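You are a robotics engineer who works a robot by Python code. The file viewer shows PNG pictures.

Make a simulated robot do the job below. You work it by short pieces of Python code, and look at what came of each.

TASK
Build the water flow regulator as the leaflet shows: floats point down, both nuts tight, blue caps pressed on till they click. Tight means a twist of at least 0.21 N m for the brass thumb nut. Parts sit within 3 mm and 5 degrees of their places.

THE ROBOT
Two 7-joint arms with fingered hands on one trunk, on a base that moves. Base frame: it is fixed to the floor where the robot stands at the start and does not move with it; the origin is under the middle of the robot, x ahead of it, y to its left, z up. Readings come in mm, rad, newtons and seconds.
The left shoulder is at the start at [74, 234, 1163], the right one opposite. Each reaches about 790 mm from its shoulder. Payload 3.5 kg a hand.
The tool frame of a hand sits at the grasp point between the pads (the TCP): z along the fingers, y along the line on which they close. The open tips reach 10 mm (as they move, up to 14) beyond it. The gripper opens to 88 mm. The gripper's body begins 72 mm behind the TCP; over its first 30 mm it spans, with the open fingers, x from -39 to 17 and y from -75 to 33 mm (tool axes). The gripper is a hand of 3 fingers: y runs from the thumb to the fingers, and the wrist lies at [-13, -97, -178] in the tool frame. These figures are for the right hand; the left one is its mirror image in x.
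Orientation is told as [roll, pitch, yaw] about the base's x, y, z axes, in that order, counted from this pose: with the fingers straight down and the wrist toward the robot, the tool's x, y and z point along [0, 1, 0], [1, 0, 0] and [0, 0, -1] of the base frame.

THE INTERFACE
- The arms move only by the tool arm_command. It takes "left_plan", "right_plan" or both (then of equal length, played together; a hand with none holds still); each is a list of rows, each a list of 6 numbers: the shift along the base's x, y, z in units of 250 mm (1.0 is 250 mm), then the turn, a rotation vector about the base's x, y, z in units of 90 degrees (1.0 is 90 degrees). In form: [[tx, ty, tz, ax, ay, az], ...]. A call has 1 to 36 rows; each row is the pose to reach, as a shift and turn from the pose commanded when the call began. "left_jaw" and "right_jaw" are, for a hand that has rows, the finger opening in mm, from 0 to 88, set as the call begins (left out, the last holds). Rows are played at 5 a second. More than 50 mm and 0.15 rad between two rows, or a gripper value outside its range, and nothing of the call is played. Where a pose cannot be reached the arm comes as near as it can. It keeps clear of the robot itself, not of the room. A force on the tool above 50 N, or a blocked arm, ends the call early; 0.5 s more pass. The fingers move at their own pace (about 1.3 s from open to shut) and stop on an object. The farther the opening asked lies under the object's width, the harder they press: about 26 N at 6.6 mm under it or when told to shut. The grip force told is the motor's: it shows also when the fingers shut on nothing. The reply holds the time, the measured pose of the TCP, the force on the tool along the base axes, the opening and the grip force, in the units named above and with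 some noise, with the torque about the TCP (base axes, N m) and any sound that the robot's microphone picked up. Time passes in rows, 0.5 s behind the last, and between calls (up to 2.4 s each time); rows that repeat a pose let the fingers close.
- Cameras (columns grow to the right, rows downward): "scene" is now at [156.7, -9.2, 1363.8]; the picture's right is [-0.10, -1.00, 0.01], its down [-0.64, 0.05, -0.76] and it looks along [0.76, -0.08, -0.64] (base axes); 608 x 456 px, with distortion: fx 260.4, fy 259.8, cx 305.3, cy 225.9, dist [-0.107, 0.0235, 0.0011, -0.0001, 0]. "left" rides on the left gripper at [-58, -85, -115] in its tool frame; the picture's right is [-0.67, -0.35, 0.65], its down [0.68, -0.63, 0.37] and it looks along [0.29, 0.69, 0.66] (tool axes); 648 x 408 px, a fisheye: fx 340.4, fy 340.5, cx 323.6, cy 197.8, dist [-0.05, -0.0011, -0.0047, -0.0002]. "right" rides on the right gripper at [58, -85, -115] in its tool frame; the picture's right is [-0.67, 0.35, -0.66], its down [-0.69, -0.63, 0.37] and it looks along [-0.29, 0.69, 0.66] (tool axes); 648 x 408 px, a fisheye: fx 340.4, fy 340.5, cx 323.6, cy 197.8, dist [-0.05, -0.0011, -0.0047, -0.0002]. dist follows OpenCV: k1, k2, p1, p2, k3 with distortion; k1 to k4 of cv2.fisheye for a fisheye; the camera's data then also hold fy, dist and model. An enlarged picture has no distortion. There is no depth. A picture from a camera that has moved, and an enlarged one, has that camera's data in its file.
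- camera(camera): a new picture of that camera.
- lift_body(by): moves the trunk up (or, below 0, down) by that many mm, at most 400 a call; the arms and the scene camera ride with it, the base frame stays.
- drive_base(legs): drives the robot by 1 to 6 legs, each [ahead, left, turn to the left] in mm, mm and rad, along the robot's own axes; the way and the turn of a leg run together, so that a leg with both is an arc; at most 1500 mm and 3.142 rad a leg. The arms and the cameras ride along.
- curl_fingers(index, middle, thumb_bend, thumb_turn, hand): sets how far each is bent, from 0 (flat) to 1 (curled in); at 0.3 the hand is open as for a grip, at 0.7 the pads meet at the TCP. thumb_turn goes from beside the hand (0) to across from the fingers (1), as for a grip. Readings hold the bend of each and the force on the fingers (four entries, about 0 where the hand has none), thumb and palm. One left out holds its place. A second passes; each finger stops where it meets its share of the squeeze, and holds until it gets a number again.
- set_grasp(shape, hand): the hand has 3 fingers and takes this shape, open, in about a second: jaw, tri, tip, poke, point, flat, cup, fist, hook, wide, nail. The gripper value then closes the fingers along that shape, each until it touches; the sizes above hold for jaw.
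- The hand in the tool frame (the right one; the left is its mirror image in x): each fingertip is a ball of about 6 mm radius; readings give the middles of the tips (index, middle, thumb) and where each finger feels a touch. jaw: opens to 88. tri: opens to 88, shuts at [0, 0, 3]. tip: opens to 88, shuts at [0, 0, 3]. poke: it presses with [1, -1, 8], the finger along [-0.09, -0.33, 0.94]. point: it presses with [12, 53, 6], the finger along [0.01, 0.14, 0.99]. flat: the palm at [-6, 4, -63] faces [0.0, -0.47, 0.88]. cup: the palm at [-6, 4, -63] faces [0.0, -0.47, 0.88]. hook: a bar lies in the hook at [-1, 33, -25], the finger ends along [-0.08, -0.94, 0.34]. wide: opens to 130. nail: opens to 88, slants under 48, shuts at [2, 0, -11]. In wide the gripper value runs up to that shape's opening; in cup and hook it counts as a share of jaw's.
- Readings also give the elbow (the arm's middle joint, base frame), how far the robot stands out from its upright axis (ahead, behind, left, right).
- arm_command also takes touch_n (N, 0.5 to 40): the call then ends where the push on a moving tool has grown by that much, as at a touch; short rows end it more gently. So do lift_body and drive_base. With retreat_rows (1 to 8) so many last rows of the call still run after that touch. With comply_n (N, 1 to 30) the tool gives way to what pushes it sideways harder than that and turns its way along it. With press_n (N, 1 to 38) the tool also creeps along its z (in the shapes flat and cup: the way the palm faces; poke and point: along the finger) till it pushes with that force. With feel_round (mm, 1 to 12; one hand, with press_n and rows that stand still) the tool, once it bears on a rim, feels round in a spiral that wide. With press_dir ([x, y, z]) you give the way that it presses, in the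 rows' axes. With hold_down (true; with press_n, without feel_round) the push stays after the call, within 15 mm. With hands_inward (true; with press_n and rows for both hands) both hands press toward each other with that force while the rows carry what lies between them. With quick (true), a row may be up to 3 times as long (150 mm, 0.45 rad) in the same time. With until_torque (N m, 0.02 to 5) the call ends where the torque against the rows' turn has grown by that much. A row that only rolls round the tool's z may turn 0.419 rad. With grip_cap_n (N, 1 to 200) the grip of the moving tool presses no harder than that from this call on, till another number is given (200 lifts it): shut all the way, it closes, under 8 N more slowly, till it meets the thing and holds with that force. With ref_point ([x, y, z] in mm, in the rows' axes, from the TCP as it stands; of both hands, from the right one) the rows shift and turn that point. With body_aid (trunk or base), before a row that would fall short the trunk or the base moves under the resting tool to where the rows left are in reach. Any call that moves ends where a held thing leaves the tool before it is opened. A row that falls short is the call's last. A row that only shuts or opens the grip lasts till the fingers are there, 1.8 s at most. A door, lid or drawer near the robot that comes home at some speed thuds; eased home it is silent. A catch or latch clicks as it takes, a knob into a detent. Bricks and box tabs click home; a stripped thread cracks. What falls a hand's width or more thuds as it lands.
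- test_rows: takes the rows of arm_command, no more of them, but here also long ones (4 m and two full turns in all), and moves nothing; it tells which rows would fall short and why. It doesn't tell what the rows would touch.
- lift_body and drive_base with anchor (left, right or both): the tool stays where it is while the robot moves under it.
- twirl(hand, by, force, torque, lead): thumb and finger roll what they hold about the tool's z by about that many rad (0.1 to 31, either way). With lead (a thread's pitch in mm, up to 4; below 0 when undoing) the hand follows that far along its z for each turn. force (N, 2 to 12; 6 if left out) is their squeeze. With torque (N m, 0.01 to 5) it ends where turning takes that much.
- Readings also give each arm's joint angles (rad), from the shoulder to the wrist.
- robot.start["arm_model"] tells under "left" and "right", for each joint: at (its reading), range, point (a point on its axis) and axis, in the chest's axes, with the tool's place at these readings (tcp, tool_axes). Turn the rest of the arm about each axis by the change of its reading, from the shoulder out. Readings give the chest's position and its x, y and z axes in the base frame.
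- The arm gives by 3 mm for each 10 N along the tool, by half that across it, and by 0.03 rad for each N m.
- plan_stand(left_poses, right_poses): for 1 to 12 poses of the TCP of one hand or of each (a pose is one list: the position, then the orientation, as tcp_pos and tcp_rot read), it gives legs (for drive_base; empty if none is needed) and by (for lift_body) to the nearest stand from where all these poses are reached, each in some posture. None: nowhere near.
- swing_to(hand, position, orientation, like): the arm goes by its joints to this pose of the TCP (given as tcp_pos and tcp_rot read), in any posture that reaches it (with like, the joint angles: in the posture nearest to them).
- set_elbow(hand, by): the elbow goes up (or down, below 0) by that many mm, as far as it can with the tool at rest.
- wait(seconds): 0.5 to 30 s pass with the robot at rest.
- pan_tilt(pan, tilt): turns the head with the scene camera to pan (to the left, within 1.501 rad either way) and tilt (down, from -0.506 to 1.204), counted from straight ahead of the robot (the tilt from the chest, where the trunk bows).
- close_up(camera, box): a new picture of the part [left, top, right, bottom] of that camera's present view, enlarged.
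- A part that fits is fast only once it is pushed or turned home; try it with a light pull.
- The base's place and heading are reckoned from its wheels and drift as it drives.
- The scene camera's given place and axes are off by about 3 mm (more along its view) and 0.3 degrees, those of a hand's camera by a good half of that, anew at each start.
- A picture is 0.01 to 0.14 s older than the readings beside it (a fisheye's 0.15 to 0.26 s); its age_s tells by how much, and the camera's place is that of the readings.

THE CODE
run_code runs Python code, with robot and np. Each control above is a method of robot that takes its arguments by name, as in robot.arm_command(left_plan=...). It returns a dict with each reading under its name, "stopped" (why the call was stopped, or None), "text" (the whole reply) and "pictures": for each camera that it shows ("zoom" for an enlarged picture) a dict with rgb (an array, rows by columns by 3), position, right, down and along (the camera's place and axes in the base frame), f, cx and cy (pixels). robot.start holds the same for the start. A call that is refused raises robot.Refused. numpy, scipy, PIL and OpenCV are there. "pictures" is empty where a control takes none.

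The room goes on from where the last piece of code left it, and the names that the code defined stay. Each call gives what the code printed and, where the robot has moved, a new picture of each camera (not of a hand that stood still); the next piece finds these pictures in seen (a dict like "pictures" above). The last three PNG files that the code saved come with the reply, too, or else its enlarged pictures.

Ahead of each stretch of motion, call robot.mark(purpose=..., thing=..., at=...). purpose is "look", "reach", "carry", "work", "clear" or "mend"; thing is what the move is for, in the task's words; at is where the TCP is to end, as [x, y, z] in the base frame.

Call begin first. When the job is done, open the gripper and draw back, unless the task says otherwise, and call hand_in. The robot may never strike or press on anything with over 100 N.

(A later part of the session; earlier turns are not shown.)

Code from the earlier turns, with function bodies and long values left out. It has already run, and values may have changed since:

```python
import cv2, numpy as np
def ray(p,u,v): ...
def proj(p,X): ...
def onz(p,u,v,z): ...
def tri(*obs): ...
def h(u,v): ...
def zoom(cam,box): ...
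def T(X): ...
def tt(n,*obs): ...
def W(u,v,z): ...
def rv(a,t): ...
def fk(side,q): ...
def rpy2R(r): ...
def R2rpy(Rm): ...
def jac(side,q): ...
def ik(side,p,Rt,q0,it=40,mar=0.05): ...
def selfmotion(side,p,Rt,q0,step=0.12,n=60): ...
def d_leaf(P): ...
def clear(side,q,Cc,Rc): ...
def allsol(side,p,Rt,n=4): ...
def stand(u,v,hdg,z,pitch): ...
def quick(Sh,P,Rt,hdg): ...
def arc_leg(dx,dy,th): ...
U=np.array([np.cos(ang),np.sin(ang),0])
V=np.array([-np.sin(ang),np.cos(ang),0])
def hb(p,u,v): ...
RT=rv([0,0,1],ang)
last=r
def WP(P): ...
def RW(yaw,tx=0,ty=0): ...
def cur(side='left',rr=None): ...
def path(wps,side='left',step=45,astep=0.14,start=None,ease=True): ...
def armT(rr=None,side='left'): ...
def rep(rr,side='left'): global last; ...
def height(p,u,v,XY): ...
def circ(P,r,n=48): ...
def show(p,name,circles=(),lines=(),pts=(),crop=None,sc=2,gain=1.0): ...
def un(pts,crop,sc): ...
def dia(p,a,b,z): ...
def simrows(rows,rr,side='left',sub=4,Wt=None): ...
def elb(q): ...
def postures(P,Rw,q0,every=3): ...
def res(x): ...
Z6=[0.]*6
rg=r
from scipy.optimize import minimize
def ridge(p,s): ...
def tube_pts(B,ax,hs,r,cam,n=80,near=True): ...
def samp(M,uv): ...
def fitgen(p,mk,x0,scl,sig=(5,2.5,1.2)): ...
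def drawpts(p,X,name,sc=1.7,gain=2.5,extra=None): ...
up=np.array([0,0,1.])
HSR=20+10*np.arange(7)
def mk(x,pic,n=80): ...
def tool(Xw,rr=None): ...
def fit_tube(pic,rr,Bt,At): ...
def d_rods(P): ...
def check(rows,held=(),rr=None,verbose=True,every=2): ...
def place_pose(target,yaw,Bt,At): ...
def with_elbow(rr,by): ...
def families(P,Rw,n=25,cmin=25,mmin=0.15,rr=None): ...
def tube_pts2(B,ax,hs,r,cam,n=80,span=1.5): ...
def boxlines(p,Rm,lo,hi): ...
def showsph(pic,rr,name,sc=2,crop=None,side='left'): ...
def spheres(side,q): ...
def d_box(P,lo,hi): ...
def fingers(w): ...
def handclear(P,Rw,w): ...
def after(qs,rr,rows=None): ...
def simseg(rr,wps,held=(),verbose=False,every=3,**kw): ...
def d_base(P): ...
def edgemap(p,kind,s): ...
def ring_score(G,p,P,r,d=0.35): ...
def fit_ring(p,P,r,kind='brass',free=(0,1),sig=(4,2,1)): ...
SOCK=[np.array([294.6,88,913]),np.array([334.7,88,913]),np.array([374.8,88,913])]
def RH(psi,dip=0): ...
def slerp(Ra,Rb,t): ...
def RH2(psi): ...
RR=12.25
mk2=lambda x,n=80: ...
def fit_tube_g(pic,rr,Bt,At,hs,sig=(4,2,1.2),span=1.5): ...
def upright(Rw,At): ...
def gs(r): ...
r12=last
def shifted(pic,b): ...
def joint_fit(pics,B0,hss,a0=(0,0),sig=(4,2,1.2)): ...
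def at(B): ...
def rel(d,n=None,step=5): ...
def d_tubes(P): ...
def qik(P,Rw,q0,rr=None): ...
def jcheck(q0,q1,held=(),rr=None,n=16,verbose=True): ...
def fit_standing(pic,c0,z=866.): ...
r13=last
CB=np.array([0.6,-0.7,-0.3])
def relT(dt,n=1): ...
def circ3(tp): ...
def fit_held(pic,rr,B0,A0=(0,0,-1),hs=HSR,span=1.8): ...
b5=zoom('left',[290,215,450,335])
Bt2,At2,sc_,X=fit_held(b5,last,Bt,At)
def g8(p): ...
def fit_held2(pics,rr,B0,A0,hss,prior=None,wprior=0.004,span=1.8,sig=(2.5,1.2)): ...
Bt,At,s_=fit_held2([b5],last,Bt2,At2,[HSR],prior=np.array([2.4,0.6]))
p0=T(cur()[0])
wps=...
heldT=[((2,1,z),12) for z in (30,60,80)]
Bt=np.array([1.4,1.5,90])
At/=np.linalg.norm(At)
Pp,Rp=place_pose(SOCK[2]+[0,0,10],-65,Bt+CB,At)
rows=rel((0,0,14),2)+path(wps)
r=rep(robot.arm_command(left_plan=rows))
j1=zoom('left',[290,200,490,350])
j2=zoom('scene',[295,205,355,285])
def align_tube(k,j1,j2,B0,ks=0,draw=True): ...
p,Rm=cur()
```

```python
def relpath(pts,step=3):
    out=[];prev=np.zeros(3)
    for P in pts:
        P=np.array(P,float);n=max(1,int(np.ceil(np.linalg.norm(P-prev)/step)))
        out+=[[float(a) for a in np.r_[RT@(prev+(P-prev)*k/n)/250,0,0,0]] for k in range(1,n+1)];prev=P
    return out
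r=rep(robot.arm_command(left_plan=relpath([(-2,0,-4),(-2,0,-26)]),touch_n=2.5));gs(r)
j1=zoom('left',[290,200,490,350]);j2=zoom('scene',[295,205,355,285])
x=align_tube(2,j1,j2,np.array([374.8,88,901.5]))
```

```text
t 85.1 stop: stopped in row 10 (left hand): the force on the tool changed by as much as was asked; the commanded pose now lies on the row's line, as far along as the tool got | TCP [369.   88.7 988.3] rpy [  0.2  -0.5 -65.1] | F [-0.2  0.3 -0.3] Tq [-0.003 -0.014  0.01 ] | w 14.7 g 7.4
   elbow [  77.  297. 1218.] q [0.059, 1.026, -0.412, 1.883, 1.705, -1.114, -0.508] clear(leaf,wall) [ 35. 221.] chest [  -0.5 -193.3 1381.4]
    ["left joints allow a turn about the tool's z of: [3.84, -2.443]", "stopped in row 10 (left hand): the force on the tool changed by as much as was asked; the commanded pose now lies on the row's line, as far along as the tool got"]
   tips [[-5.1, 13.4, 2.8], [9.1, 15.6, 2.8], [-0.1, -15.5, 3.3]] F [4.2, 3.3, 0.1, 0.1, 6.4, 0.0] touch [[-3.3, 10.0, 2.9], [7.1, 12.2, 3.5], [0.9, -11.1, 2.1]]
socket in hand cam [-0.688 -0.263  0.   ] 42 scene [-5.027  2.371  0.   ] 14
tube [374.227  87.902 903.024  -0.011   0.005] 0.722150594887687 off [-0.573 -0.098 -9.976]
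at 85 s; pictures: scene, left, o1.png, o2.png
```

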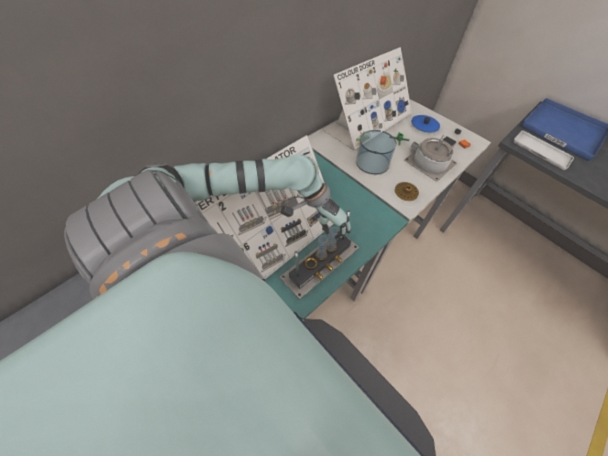

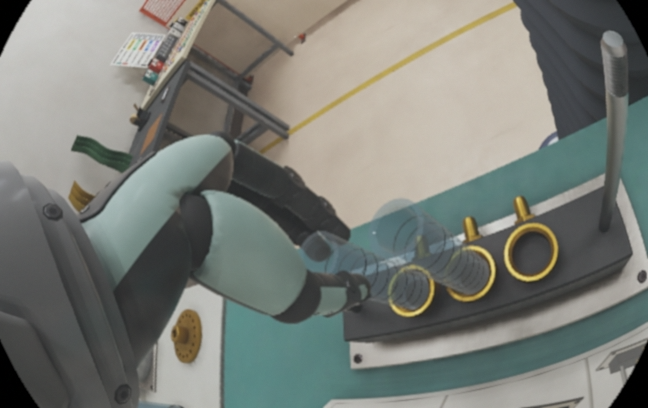

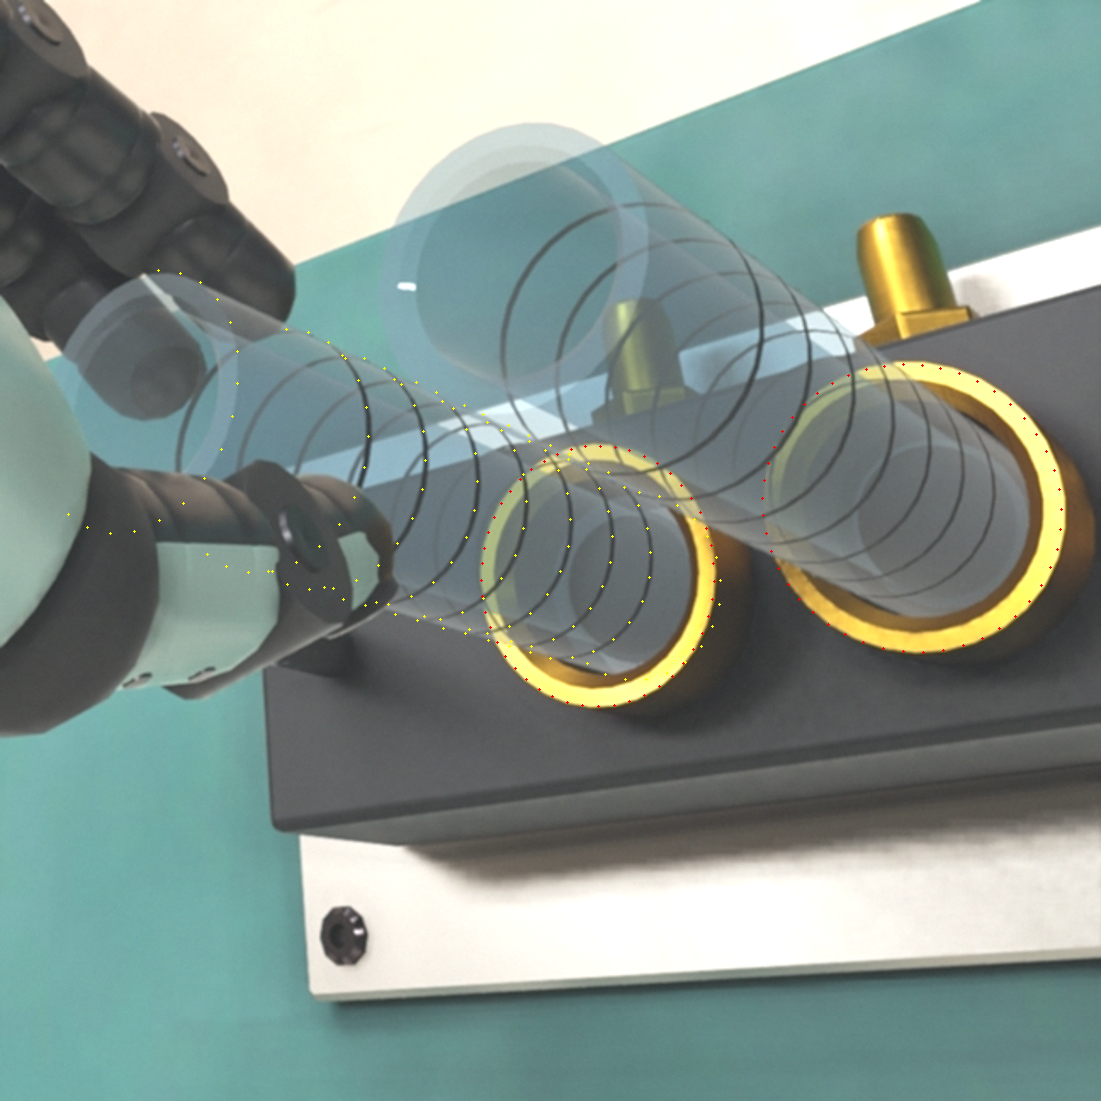

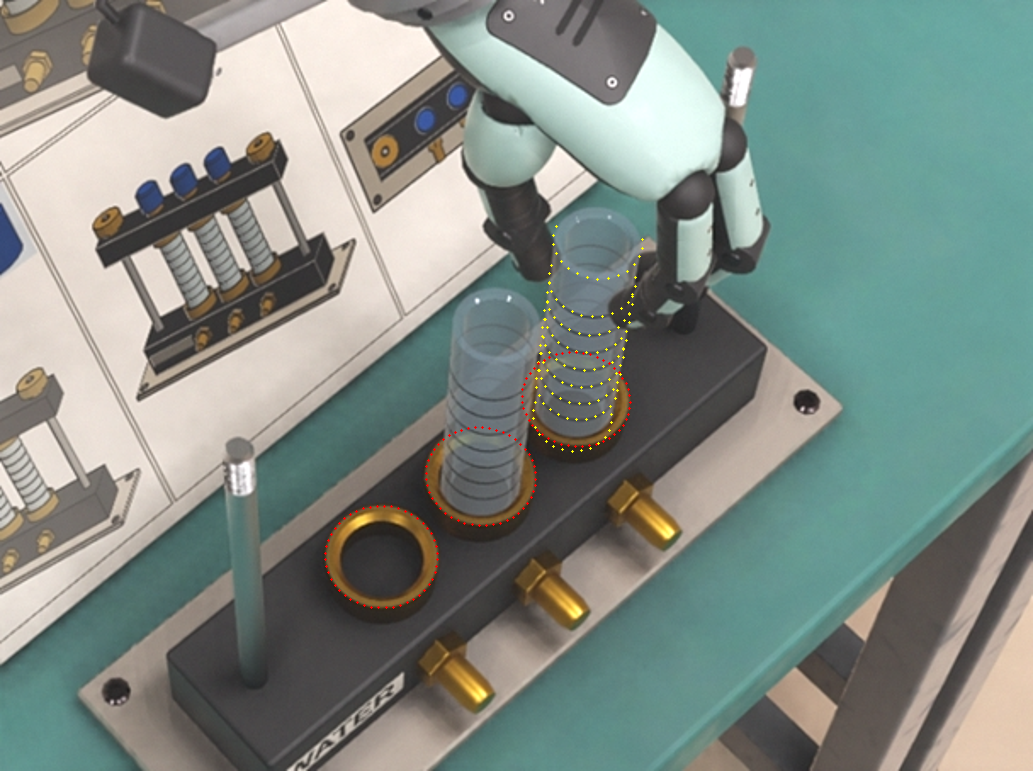

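```python
p0=T(cur()[0])
wp1=[(p0+[0,0,45],None),((365,115,1105),RW(-60)),((325,235,1185),RW(-42)),((225,370,1195),RW(-15)),((100,478,1140),RW(12))]
wp2=[((59,495.5,1060),RW(16)),((58.5,495.5,1003),RW(16))]
f=simseg(last,wp1,verbose=True,every=3);g=simseg(f,wp2+[((58.5,495.5,957),None)],verbose=True)
robot.mark(purpose='clear',thing='second tube in the right socket',at=list(WP(p0+[0,0,45])))
r=rep(robot.arm_command(left_plan=[Z6,Z6]+rel((0,0,30),2),left_jaw=44))
j2=zoom('scene',[295,205,355,285])
```

```text
0 [ 368.   89. 1013.] elb [  80.  306. 1230.] [ 0.07  1.07 -0.39  1.94  1.73 -1.13 -0.46] leaf,wall,rod,held [ 47. 213.  31.  32.] lim 0.58
3 [ 359.  137. 1132.] elb [  56.  345. 1330.] [-0.06  1.41 -0.1   2.11  1.99 -1.12 -0.27] leaf,wall,rod,held [130. 174. 122.  95.] lim 0.4
6 [ 318.  247. 1189.] elb [ -34.  342. 1357.] [-0.65  1.38  0.62  2.04  2.18 -1.25 -0.26] leaf,wall,rod,held [ 94. 177. 230.  62.] lim 0.47
9 [ 239.  353. 1198.] elb [-120.  308. 1338.] [-0.92  1.12  0.97  1.96  2.17 -1.37 -0.2 ] leaf,wall,rod,held [104. 134. 305.  63.] lim 0.23
12 [ 146.  443. 1172.] elb [-171.  269. 1319.] [-1.02  0.91  1.07  1.8   2.09 -1.36 -0.22] leaf,wall,rod,held [144.  79. 357. 118.] lim 0.14
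14 [  99.  479. 1143.] elb [-183.  251. 1303.] [-1.01  0.82  1.07  1.69  2.01 -1.32 -0.26] leaf,wall,rod,held [154.  57. 357. 147.] lim 0.14
rows 15 worst leaf,wall,rod/held,limit [47.46 56.69 30.91  0.14]
0 [  86.  484. 1128.] elb [-185.  246. 1294.] [-0.99  0.79  1.05  1.66  2.   -1.32 -0.3 ] leaf,wall,rod,held [146.  53. 357. 151.] lim 0.16
3 [  57.  496. 1019.] elb [-164.  225. 1231.] [-0.81  0.65  0.94  1.44  1.86 -1.24 -0.56] leaf,wall,rod,held [103.  43. 348. 163.] lim 0.35
5 [ 57. 496. 960.] elb [-140.  220. 1201.] [-0.69  0.6   0.9   1.28  1.81 -1.19 -0.72] leaf,wall,rod,held [101.  43. 335. 151.] lim 0.46
rows 6 worst leaf,wall,rod/held,limit [100.84  43.21 151.02   0.16]
t 87.6 stop: None | TCP [ 369.5   88.8 1019.7] rpy [  0.3  -0.5 -65. ] | F [-0.3  0.3  0.2] Tq [-0.019  0.012 -0.02 ] | w 43.0 g 0.1
   elbow [  83.  305. 1234.] q [0.075, 1.091, -0.391, 1.955, 1.742, -1.133, -0.433] clear(leaf,wall) [ 53. 210.] chest [  -0.7 -193.4 1381.4]
    ["left joints allow a turn about the tool's z of: [4.014, -2.618]"]
at 88 s; pictures: scene, left, 150_zoom.png
```

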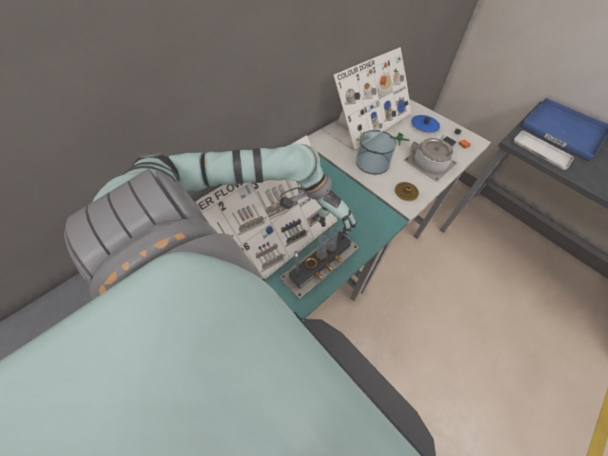

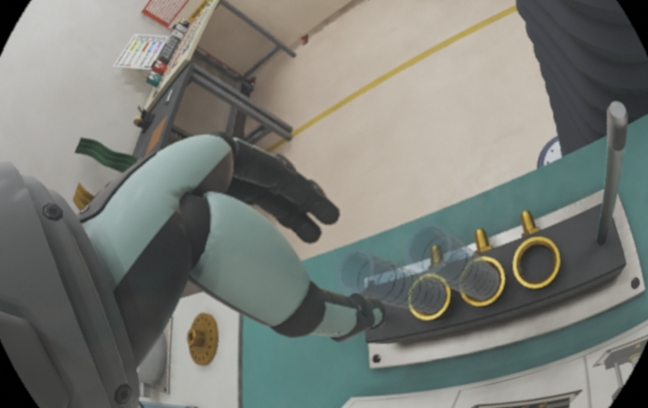

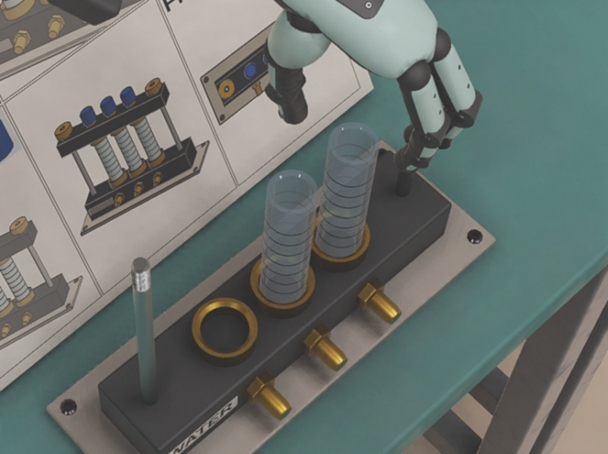

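```python
def scene_fix(pic,k=0):
    xc,s2=fit_ring(pic,SOCK[k]+[-5,2.2,0],16.5,free=(0,1));return shifted(pic,SOCK[k]-xc[:3])
b=scene_fix(j2)
for k in (1,2):
    print(fitgen(b,lambda x:tube_pts2(W(*SOCK[k][:2],x[0]),up+U*x[1]+V*x[2],HSR,RR,b['position'],60,1.8),[901.5,0,0],[1,.01,.01],sig=(1.5,.8)))
robot.mark(purpose='reach',thing='third tube',at=list(W(58.5,495.5,957)))
wp1=[((369,92,1060),None)]+wp1[1:]
r=rep(robot.arm_command(left_plan=path(wp1),left_jaw=47))
Cc,Rc=armT();cl=min(min(clear('left',q,Cc,Rc)) for q in simrows(path(wp2+[((58.5,495.5,955),None)]),last));print(cl)
if cl>25:
    r=rep(robot.arm_command(left_plan=path(wp2)))
    b1=zoom('left',[290,170,500,380])
    o=fit_standing(b1,(59.8,496.5),868);print(o)
```

```text
(array([902.301,  -0.002,  -0.006]), np.float64(0.3034361208768682))
(array([901.692,  -0.005,   0.003]), np.float64(0.2819588678522675))
t 91.6 stop: None | TCP [  99.3  478.6 1140.9] rpy [ 0.   0.1 12. ] | F [0.2 0.3 0.1] Tq [-0.012 -0.019 -0.02 ] | w 48.2 g 0.0
   elbow [-169.  244. 1265.] q [-0.86, 0.749, 1.136, 1.695, 1.96, -1.522, -0.19] clear(leaf,wall) [153.  56.] chest [  -2.7 -192.7 1382. ]
    ["left joints allow a turn about the tool's z of: [1.396, -2.094]"]
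43.28848928565117
t 93.0 stop: None | TCP [  59.2  493.4 1003.9] rpy [-0.4 -0.1 16. ] | F [-0.3 -0.5 -0.2] Tq [-0.036  0.002 -0.01 ] | w 48.2 g 0.1
   elbow [-141.  208. 1189.] q [-0.66, 0.553, 1.073, 1.419, 1.759, -1.424, -0.539] clear(leaf,wall) [101.  46.] chest [  -2.9 -193.7 1379.9]
    ["left joints allow a turn about the tool's z of: [3.491, -3.665]"]
(array([ 58.76 , 496.349]), np.float64(0.3505516710133698), array([ 58.661, 496.221, 868.344]), np.float64(0.3508259106507422))
at 93 s; pictures: scene, left, 154_zoom.png
```

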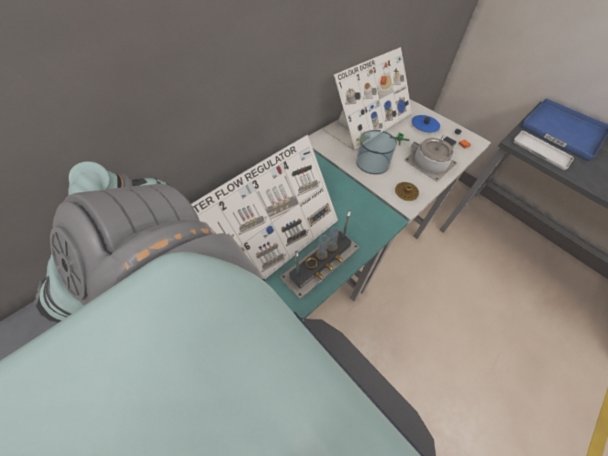

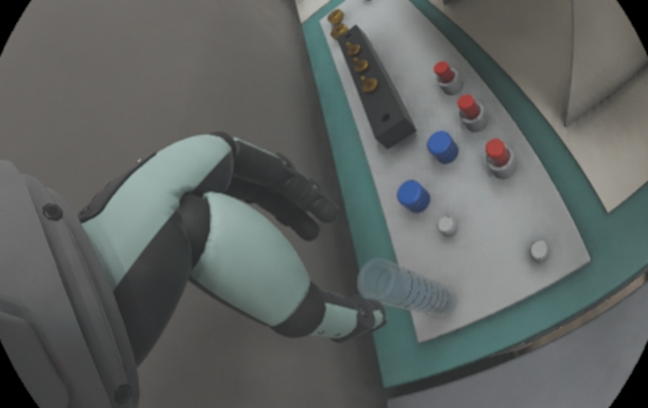

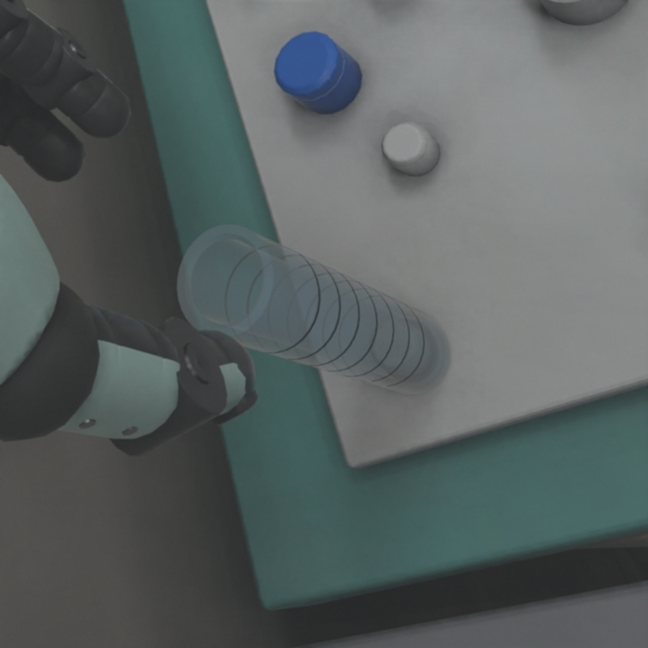

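```python
kA=zoom('left',[385,45,535,225]);rA=last
Rw=RW(16);tgt=T(W(58.7,496.3,957)+Rw@(CB-[0.2,1.0,0])*[1,1,0])
r=rep(robot.arm_command(left_plan=path([(tgt,Rw)],step=20)))
b4=zoom('left',[290,215,450,335])
o=fit_standing(b4,(58.7,496.3),866.5);print(o)
d=(tool(W(*o[0],955))+tool(W(*o[2][:2],955)))/2+CB;print('in tool',d)
c=np.array([d[0]-0.0,d[1]-1.0,0])
assert np.linalg.norm(c)<6
rw=relT(c)
r=rep(robot.arm_command(left_plan=rw*7,left_jaw=0,grip_cap_n=7));gs(r)
print(circ3(r['left_touch']))
b4=zoom('left',[290,215,450,335])
Bt,At,sc_,X=fit_held(b4,last,(0.,1.5,89));print(Bt,At,sc_,Bt+At*86+CB)
```

```text
t 94.1 stop: None | TCP [ 56.9 496.9 956.1] rpy [-0.1  0.3 16. ] | F [-0.   0.6  0.6] Tq [-0.016  0.026 -0.01 ] | w 48.2 g 0.0
   elbow [-120.  208. 1171.] q [-0.579, 0.536, 1.051, 1.269, 1.705, -1.363, -0.691] clear(leaf,wall) [103.  42.] chest [  -2.8 -193.7 1379.9]
    ["left joints allow a turn about the tool's z of: [1.222, -3.665]"]
(array([ 60.469, 495.949]), np.float64(0.5379864279119857), array([ 60.179, 495.615, 867.285]), np.float64(0.543256697935464))
in tool [-1.421  2.243  0.787]
t 96.0 stop: None | TCP [ 58.4 496.8 955.9] rpy [ 0.   0.3 16. ] | F [ 0.7 -0.3  1.3] Tq [-0.003 -0.014  0.   ] | w 11.0 g 5.3
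   elbow [-120.  208. 1171.] q [-0.579, 0.534, 1.047, 1.278, 1.7, -1.36, -0.684] clear(leaf,wall) [101.  43.] chest [  -3.  -194.2 1379.9]
    ["left joints allow a turn about the tool's z of: [1.222, -3.665]"]
   tips [[-5.3, 12.8, 3.5], [8.9, 14.3, 3.0], [0.8, -16.5, 2.8]] F [4.7, 1.8, 0.0, 0.0, 7.0, 0.0] touch [[-4.1, 9.2, 4.3], [7.4, 10.2, 3.4], [0.3, -12.1, 3.3]]
[ 2.5 -0.5]
[-2.592  0.023 88.947] [ 0.018  0.028 -0.999] 0.5280785255018052 [-0.448  1.732  2.695]
at 96 s; pictures: scene, left, 156_zoom.png, 158_zoom.png, 160_zoom.png
```

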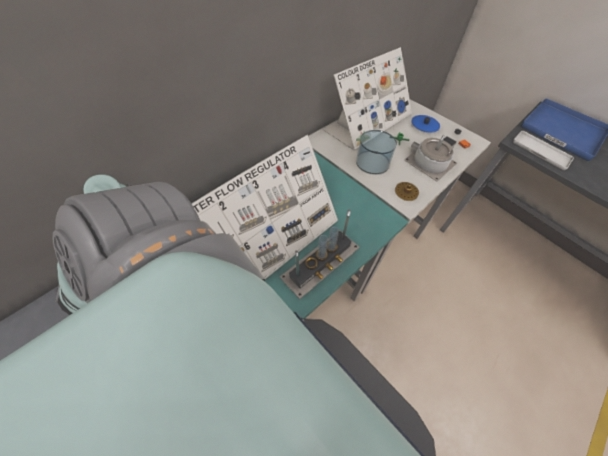

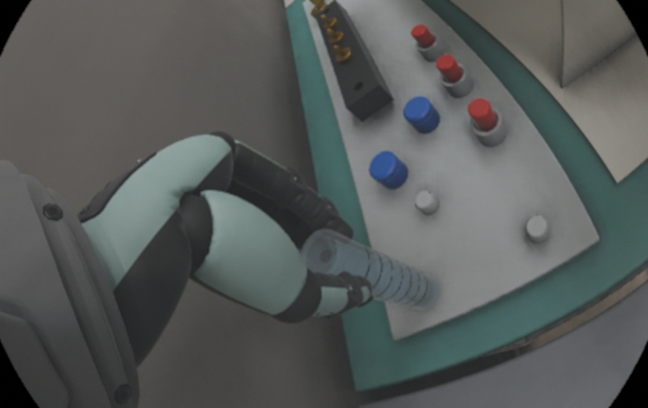

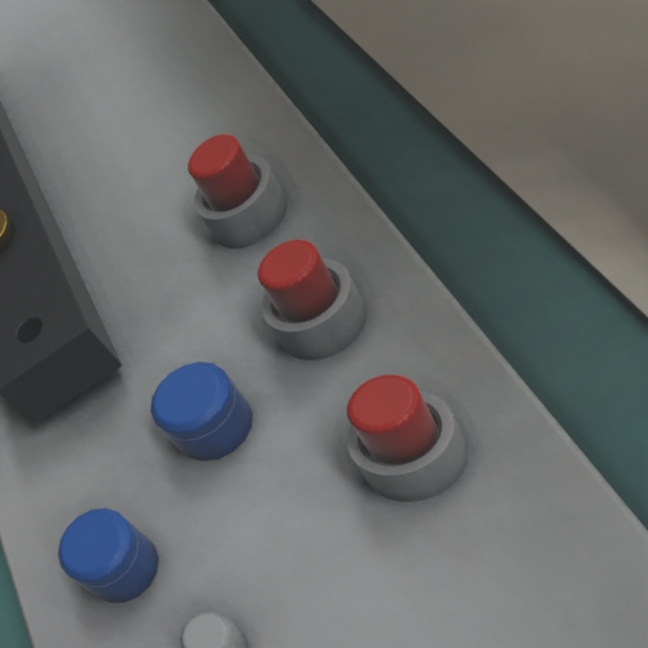

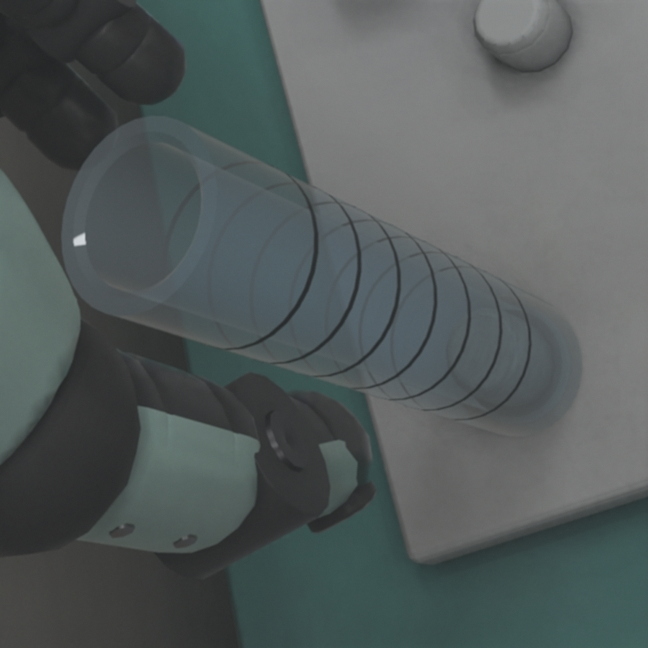

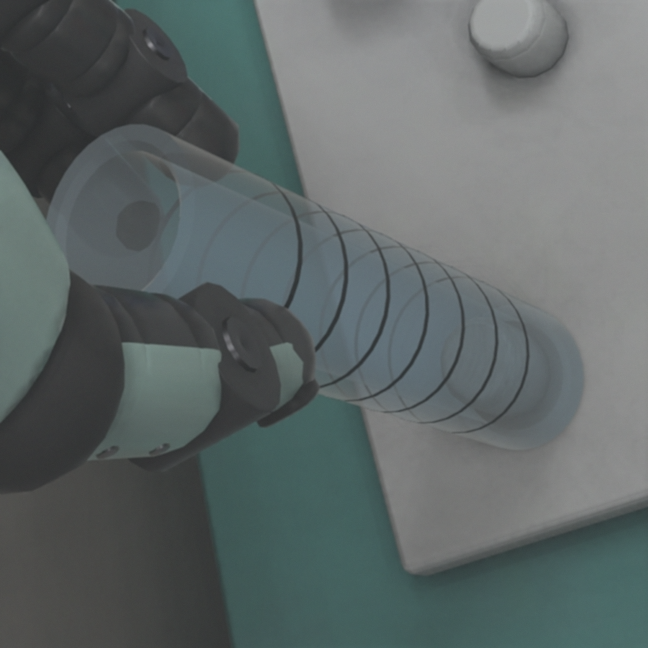

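```python
for n_,rr in (('now',last),('first',rg),('side',r12),('open',r13)): print(n_,rr['left_bend'],rr['left_gripper_width'],rr['left_fingertips'])
Pp,Rp=place_pose(SOCK[0]+[0,0,11],-78,Bt+CB,At);print(Pp,np.degrees(R2rpy(RT.T@Rp)))
p0=T(cur()[0])
wps=[(p0+[0,0,30],None),(p0+[8,-8,120],RW(12)),((125,445,1215),RW(-8)),((215,355,1262),RW(-30)),((290,235,1235),RW(-55)),((298,118,1115),Rp),(Pp+[0,0,45],Rp),(Pp,Rp)]
rows=rel((0,0,14),2)+path(wps);qs=check(rows,heldT,every=2)
check(path(wps+[(Pp-[0,0,24],Rp)]),heldT,verbose=False);
```

```text
now [0.62, 0.63, 0.64, 1.0] 11.0 [[-5.3, 12.8, 3.5], [8.9, 14.3, 3.0], [0.8, -16.5, 2.8]]
first [0.67, 0.63, 0.61, 1.0] 16.0 [[-5.3, 9.6, 2.9], [9.9, 13.4, 3.0], [-1.4, -16.5, 2.5]]
side [0.62, 0.61, 0.62, 1.0] 19.4 [[-5.1, 15.4, 2.8], [9.5, 16.1, 2.5], [0.1, -16.5, 2.3]]
open [0.49, 0.48, 0.49, 1.0] 46.2 [[-5.1, 28.6, 3.2], [8.9, 29.5, 1.9], [0.4, -30.6, 3.0]]
[ 294.616   89.85  1012.653] [  1.029  -1.605 -78.014]
0 [ 57. 496. 964.] elb [-125.  209. 1176.] [-0.59  0.54  1.05  1.3   1.71 -1.37 -0.66] leaf,wall,rod,held [101.  43. 321. 147.] lim 0.56
2 [ 57. 496. 979.] elb [-131.  210. 1182.] [-0.62  0.55  1.05  1.34  1.72 -1.39 -0.61] leaf,wall,rod,held [101.  43. 326. 150.] lim 0.53
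4 [  64.  489. 1068.] elb [-161.  224. 1222.] [-0.76  0.63  1.1   1.55  1.88 -1.5  -0.41] leaf,wall,rod,held [119.  47. 346. 156.] lim 0.39
6 [  86.  472. 1153.] elb [-173.  248. 1272.] [-0.89  0.77  1.17  1.66  2.1  -1.62 -0.31] leaf,wall,rod,held [159.  53. 355. 141.] lim 0.26
8 [ 129.  439. 1222.] elb [-162.  277. 1317.] [-0.96  0.94  1.23  1.73  2.34 -1.72 -0.27] leaf,wall,rod,held [171.  63. 356. 117.] lim 0.19
10 [ 188.  383. 1258.] elb [-134.  302. 1343.] [-0.96  1.09  1.22  1.84  2.46 -1.74 -0.23] leaf,wall,rod,held [170.  97. 356.  78.] lim 0.2
12 [ 245.  315. 1259.] elb [ -91.  324. 1353.] [-0.85  1.23  1.08  1.94  2.5  -1.68 -0.25] leaf,wall,rod,held [157. 145. 314.  42.] lim 0.3
14 [ 287.  240. 1239.] elb [ -42.  340. 1363.] [-0.69  1.38  0.82  2.04  2.48 -1.55 -0.35] leaf,wall,rod,held [142. 179. 257.  58.] lim 0.38
16 [ 294.  172. 1189.] elb [  -7.  346. 1356.] [-0.5   1.44  0.46  2.14  2.4  -1.39 -0.55] leaf,wall,rod,held [129. 173. 185.  95.] lim 0.37
18 [ 296.  118. 1118.] elb [  25.  342. 1315.] [-0.22  1.36  0.01  2.19  2.18 -1.27 -0.63] leaf,wall,rod,held [130. 177. 111.  46.] lim 0.33
20 [ 293.   89. 1036.] elb [  28.  320. 1251.] [-0.16  1.15 -0.23  2.13  1.89 -1.22 -0.65] leaf,wall,rod,held [ 70. 199.  45.  24.] lim 0.38
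21 [ 293.   89. 1014.] elb [  25.  312. 1237.] [-0.16  1.1  -0.27  2.08  1.86 -1.21 -0.69] leaf,wall,rod,held [ 55. 207.  37.  24.] lim 0.43
rows 22 worst leaf,wall,rod/held,limit [54.59 43.36 24.08  0.18]
rows 21 worst leaf,wall,rod/held,limit [39.84 43.4  24.08  0.18]
at 96 s; pictures: none, as the robot has not moved
```

```python
robot.mark(purpose='carry',thing='third tube to the left socket',at=list(WP(Pp-[0,0,23])))
r=rep(robot.arm_command(left_plan=rows));gs(r)
j1=zoom('left',[290,200,490,350]);j2=zoom('scene',[285,215,345,295])
p,Rm=cur()
def align_tube(k,j1,j2,B0,ks=0,draw=True):
    xs,s1=fit_ring(j1,SOCK[k],16.5,free=(0,1));xc,s2=fit_ring(j2,SOCK[ks]+[-5,2.3,0],16.5,free=(0,1),sig=(2,1))
    print('socket in hand cam',xs[:3]-SOCK[k],round(s1),'scene',xc[:3]-SOCK[ks],round(s2))
    a=shifted(j1,SOCK[k]-xs[:3]);b=shifted(j2,SOCK[ks]-xc[:3])
    outs=[joint_fit([a,b],B0+d,[HSR,HSR],sig=(2.5,1.2)) for d in ([0,0,0],[1.5,0,0],[-1.5,0,0],[0,1.5,0],[0,-1.5,0])]
    x,s_=max(outs,key=lambda o:o[1]);print('tube',x,s_,'off',x[:3]-SOCK[k])
    if draw:
        for nm,pc in (('o1',a),('o2',b)):
            drawpts(pc,tube_pts2(W(*x[:3]),up+U*x[3]+V*x[4],[0,*HSR,100],RR,pc['position'],16,1.8),nm,gain=1.5,extra=np.concatenate([circ(s,16.5) for s in SOCK]))
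    return x
x=align_tube(0,j1,j2,T(p+Rm@(Bt+CB)))
check(relpath([(0,0,-24)],12),verbose=False);
```

```text
t 101.4 stop: None | TCP [ 295.9   90.  1010.3] rpy [  1.1  -1.7 -78. ] | F [ 0.7  0.9 -0.2] Tq [0.002 0.036 0.   ] | w 12.6 g 7.1
   elbow [  13.  283. 1196.] q [-0.206, 0.923, -0.119, 2.075, 1.836, -1.438, -0.648] clear(leaf,wall) [ 27. 233.] chest [  -1.6 -193.1 1380.3]
    ["left joints allow a turn about the tool's z of: [3.665, -2.094]"]
   tips [[-5.3, 12.8, 3.5], [8.5, 12.1, 3.2], [-0.3, -16.5, 3.6]] F [6.7, 3.0, 0.0, 0.1, 8.7, 0.0] touch [[-4.3, 9.0, 4.4], [7.2, 9.4, 2.0], [-1.3, -11.8, 3.9]]
socket in hand cam [-1.373 -0.645  0.   ] 49 scene [-5.001  2.358  0.   ] 11
tube [303.283  88.896 915.183  -0.042   0.009] 0.5958047093843892 off [8.683 0.896 2.183]
rows 2 worst leaf,wall,rod/held,limit [ 19.56 238.32  25.3    0.47]
at 101 s; pictures: scene, left, o1.png, o2.png
```

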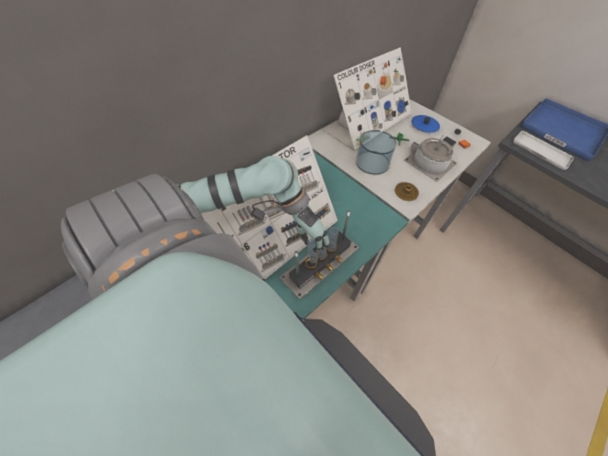

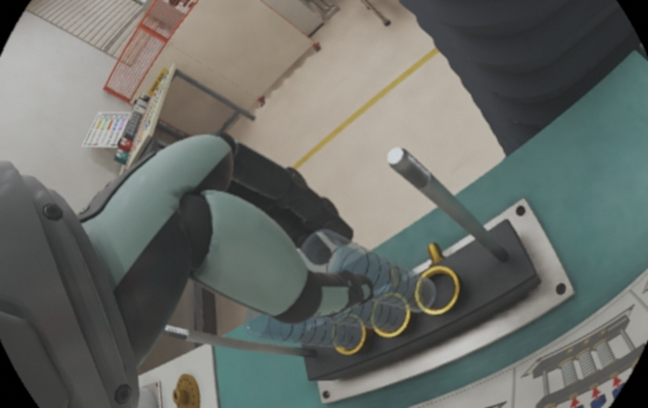

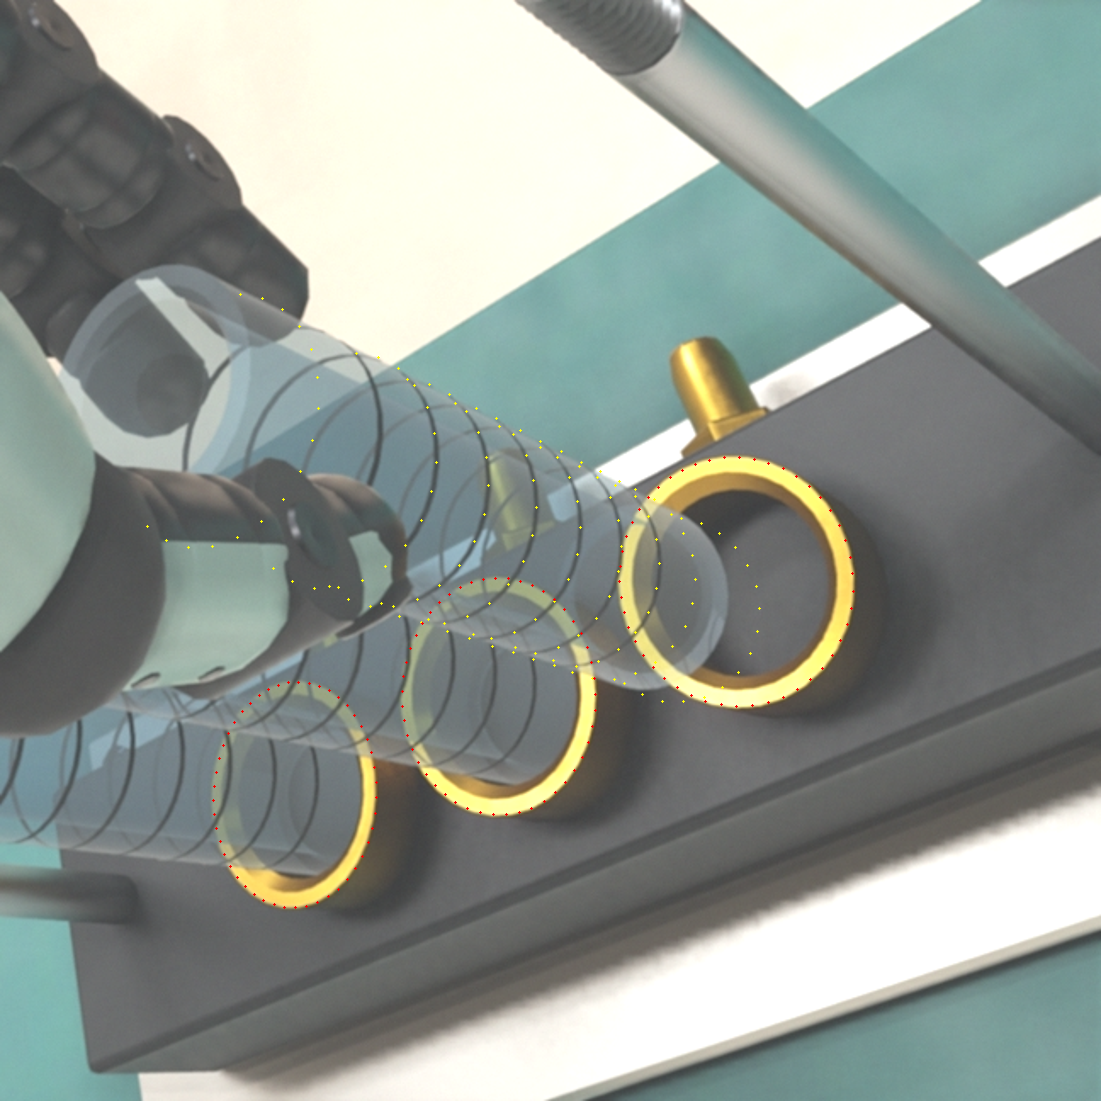

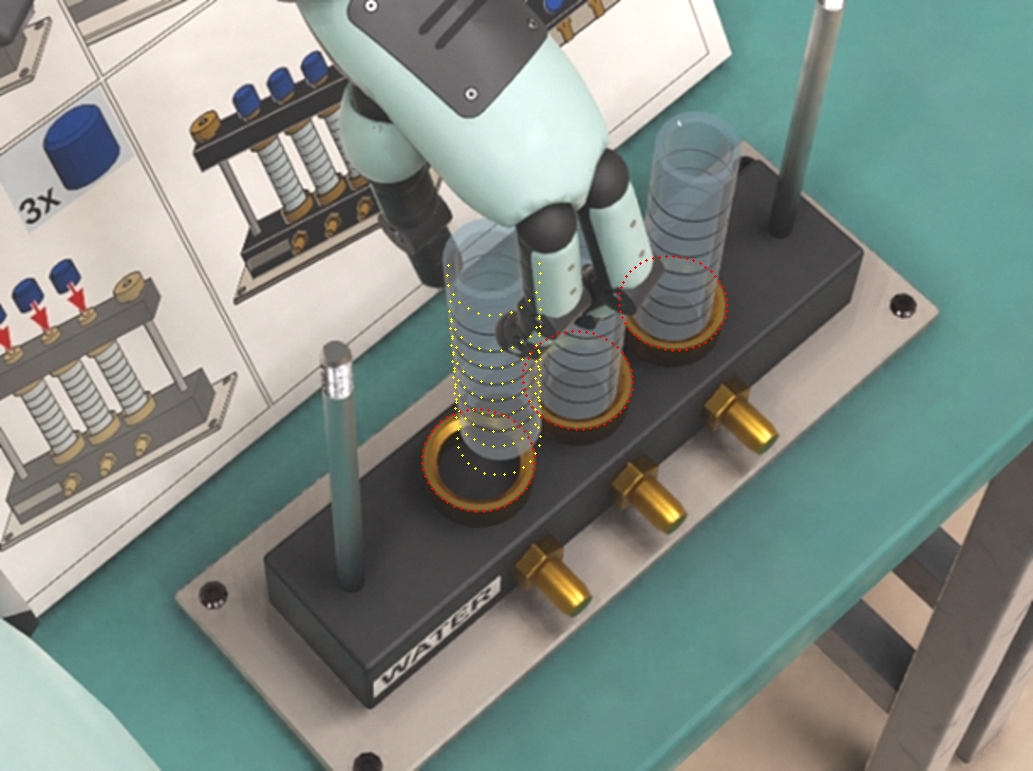

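```python
xs,_=fit_ring(j1,SOCK[0],16.5,free=(0,1));a_=shifted(j1,SOCK[0]-xs[:3]);b_=scene_fix(j2)
x,s_=joint_fit([a_,b_],[302.9,89,925.2],[HSR,HSR],a0=(-0.042,0.009),sig=(1.5,1.0));print(x,s_,x[:3]-SOCK[0])
p,Rm=cur();a=up+U*x[3]+V*x[4];At=Rm.T@a/np.linalg.norm(a);Bt=tool(W(*x[:3]));print(Bt,At,Bt+At*82)
drawpts(a_,tube_pts2(W(*x[:3]),a,[0,*HSR,100],RR,a_['position'],16,1.8),'o1',gain=1.5)
Rb=upright(Rm,At)
def at(B): return T(WP(B)-Rb@Bt)
print(at(SOCK[0]+[0,0,4]),np.degrees(R2rpy(RT.T@Rb)))
check(path([(at(SOCK[0]+[0,0,4]),Rb),(at(SOCK[0]-[0,0,12]),Rb)],step=8),verbose=False);
```

```text
[302.884  88.966 925.137  -0.042   0.009] 0.6612717570964981 [ 8.284  0.966 12.137]
[ 5.023  0.02  85.31 ] [-0.02   0.011 -1.   ] [3.403 0.962 3.332]
[ 291.128   88.284 1002.387] [ -1.132  -0.658 -77.992]
rows 5 worst leaf,wall,rod/held,limit [ 20.09 232.85  20.38   0.44]
at 101 s; pictures: o1.png
```

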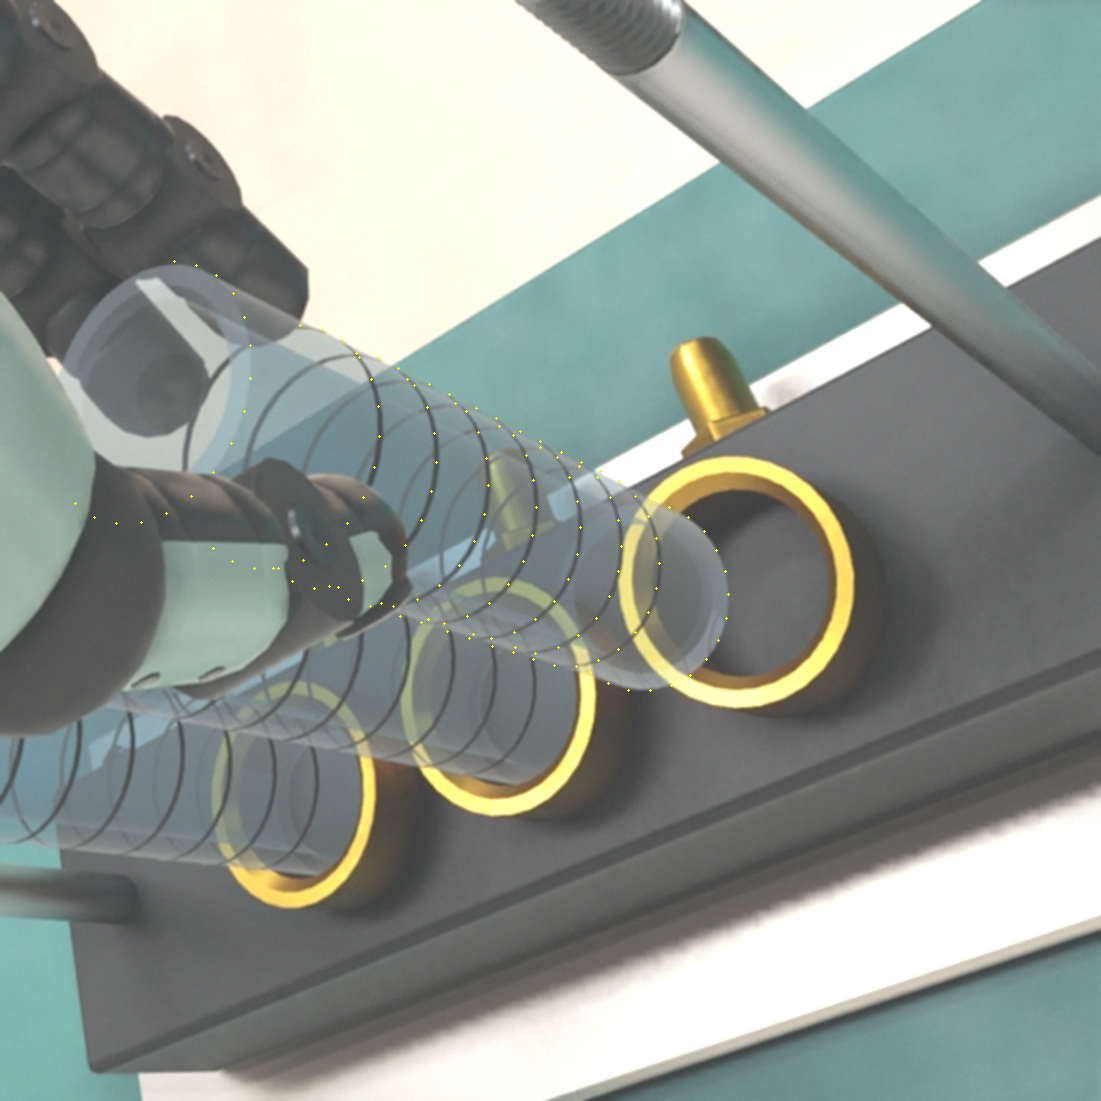

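```python
rows=path([(at(SOCK[0]+[0,0,5]),Rb)],step=5,ease=False);rows+=[rows[-1]]
r=rep(robot.arm_command(left_plan=rows));gs(r)
j1=zoom('left',[290,200,490,350]);j2=zoom('scene',[285,215,345,295])
xs,_=fit_ring(j1,SOCK[0],16.5,free=(0,1));a_=shifted(j1,SOCK[0]-xs[:3]);b_=scene_fix(j2)
p,Rm=cur();x,s_=joint_fit([a_,b_],T(p+Rm@Bt),[HSR,HSR],sig=(1.5,1.0));off=x[:3]-SOCK[0];print(x,s_,off)
if s_>0.55 and np.linalg.norm(off[:2])<3.5 and 1<off[2]<8:
    r=rep(robot.arm_command(left_plan=relpath([(-off[0],-off[1],-1),(-off[0],-off[1],-off[2]-14.5)]),touch_n=2.5));gs(r)
    j1=zoom('left',[290,200,490,350]);j2=zoom('scene',[285,215,345,295])
    xs,_=fit_ring(j1,SOCK[0],16.5,free=(0,1));a_=shifted(j1,SOCK[0]-xs[:3]);b_=scene_fix(j2)
    p,Rm=cur();x,s_=joint_fit([a_,b_],T(p+Rm@Bt),[HSR,HSR],sig=(1.5,1.0));print(x,s_,x[:3]-SOCK[0])
```

```text
t 102.2 stop: None | TCP [ 291.6   88.6 1005.9] rpy [ -0.7  -0.7 -78. ] | F [ 0.6  1.1 -0.4] Tq [ 0.029  0.029 -0.02 ] | w 12.6 g 6.8
   elbow [  14.  283. 1199.] q [-0.194, 0.929, -0.148, 2.065, 1.836, -1.449, -0.62] clear(leaf,wall) [ 26. 233.] chest [  -1.6 -193.1 1380.3]
    ["left joints allow a turn about the tool's z of: [3.665, -2.094]"]
   tips [[-5.3, 12.8, 3.5], [8.5, 12.1, 3.2], [-0.3, -16.5, 3.6]] F [6.5, 3.2, 0.0, 0.0, 8.8, 0.1] touch [[-3.2, 8.8, 4.1], [6.7, 9.8, 2.9], [-1.4, -12.5, 3.2]]
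[296.588  86.701 925.214  -0.015  -0.005] 0.5611287755962564 [ 1.988 -1.299 12.214]
at 102 s; pictures: scene, left, 167_zoom.png, 168_zoom.png
```

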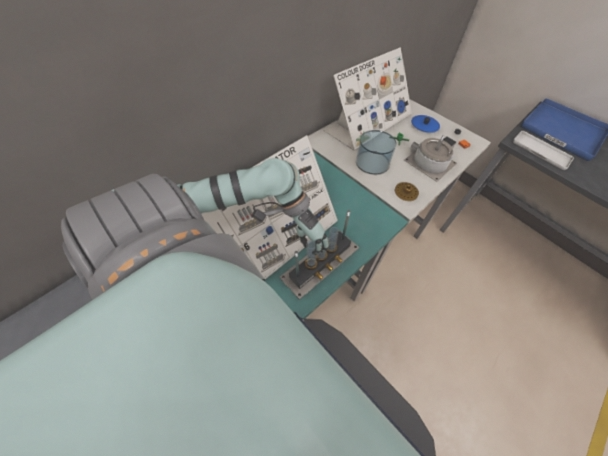

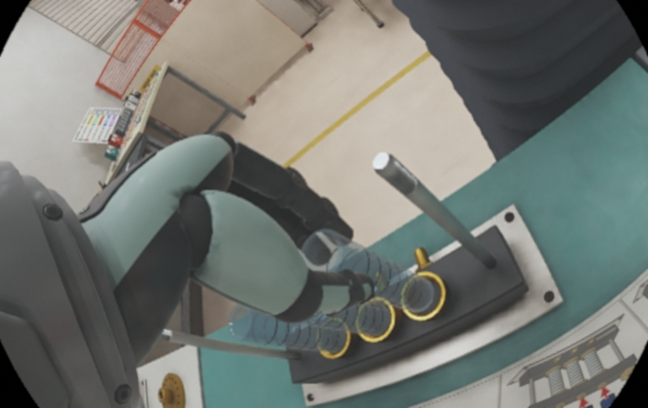

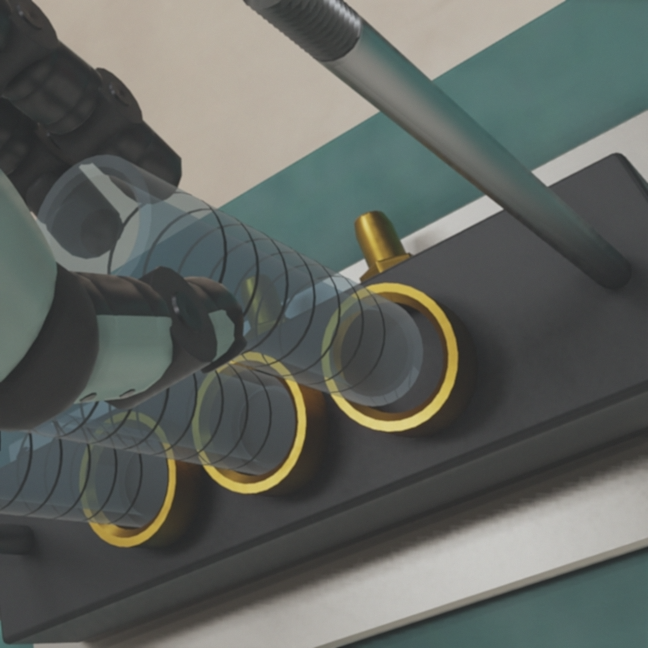

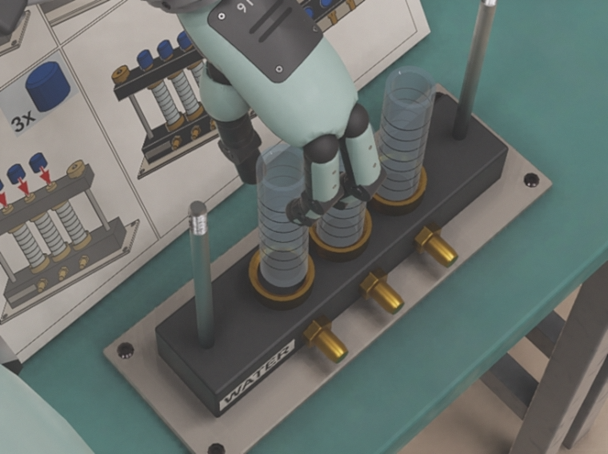

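```python
rr=robot.camera(camera='left');print(rr['text'],T(rr['pictures']['left']['position']) if 'left' in rr['pictures'] else None,T(j1['position']))
j1=zoom('left',[290,200,490,350]);j2=zoom('scene',[285,215,345,295])
xs,_=fit_ring(j1,SOCK[0],16.5,free=(0,1));a_=shifted(j1,SOCK[0]-xs[:3]);b_=scene_fix(j2);print(xs)
for z0 in (918,921,924):
    x,s_=joint_fit([a_,b_],[296,88,z0],[HSR,HSR],sig=(1.5,1.0));print(x,s_,x[:3]-SOCK[0])
drawpts(a_,tube_pts2(W(*x[:3]),up+U*x[3]+V*x[4],[0,*HSR,100],RR,a_['position'],16,1.8),'o1',gain=1.5,extra=circ(SOCK[0],16.5))
drawpts(b_,tube_pts2(W(*x[:3]),up+U*x[3]+V*x[4],[0,*HSR,100],RR,b_['position'],16,1.8),'o2',gain=1.5,extra=circ(SOCK[0],16.5))
```

```text
taken [ 219.607  159.881 1120.3  ] [ 219.607  159.881 1120.3  ]
[294.514  87.602 913.     16.5  ]
[295.69   87.562 918.957  -0.024   0.009] 0.7272829192144311 [ 1.09  -0.438  5.957]
[297.351  86.109 922.679  -0.008  -0.015] 0.5415153421292427 [ 2.751 -1.891  9.679]
[295.444  87.553 928.975  -0.024   0.011] 0.687829890609902 [ 0.844 -0.447 15.975]
at 102 s; pictures: o1.png, o2.png
```

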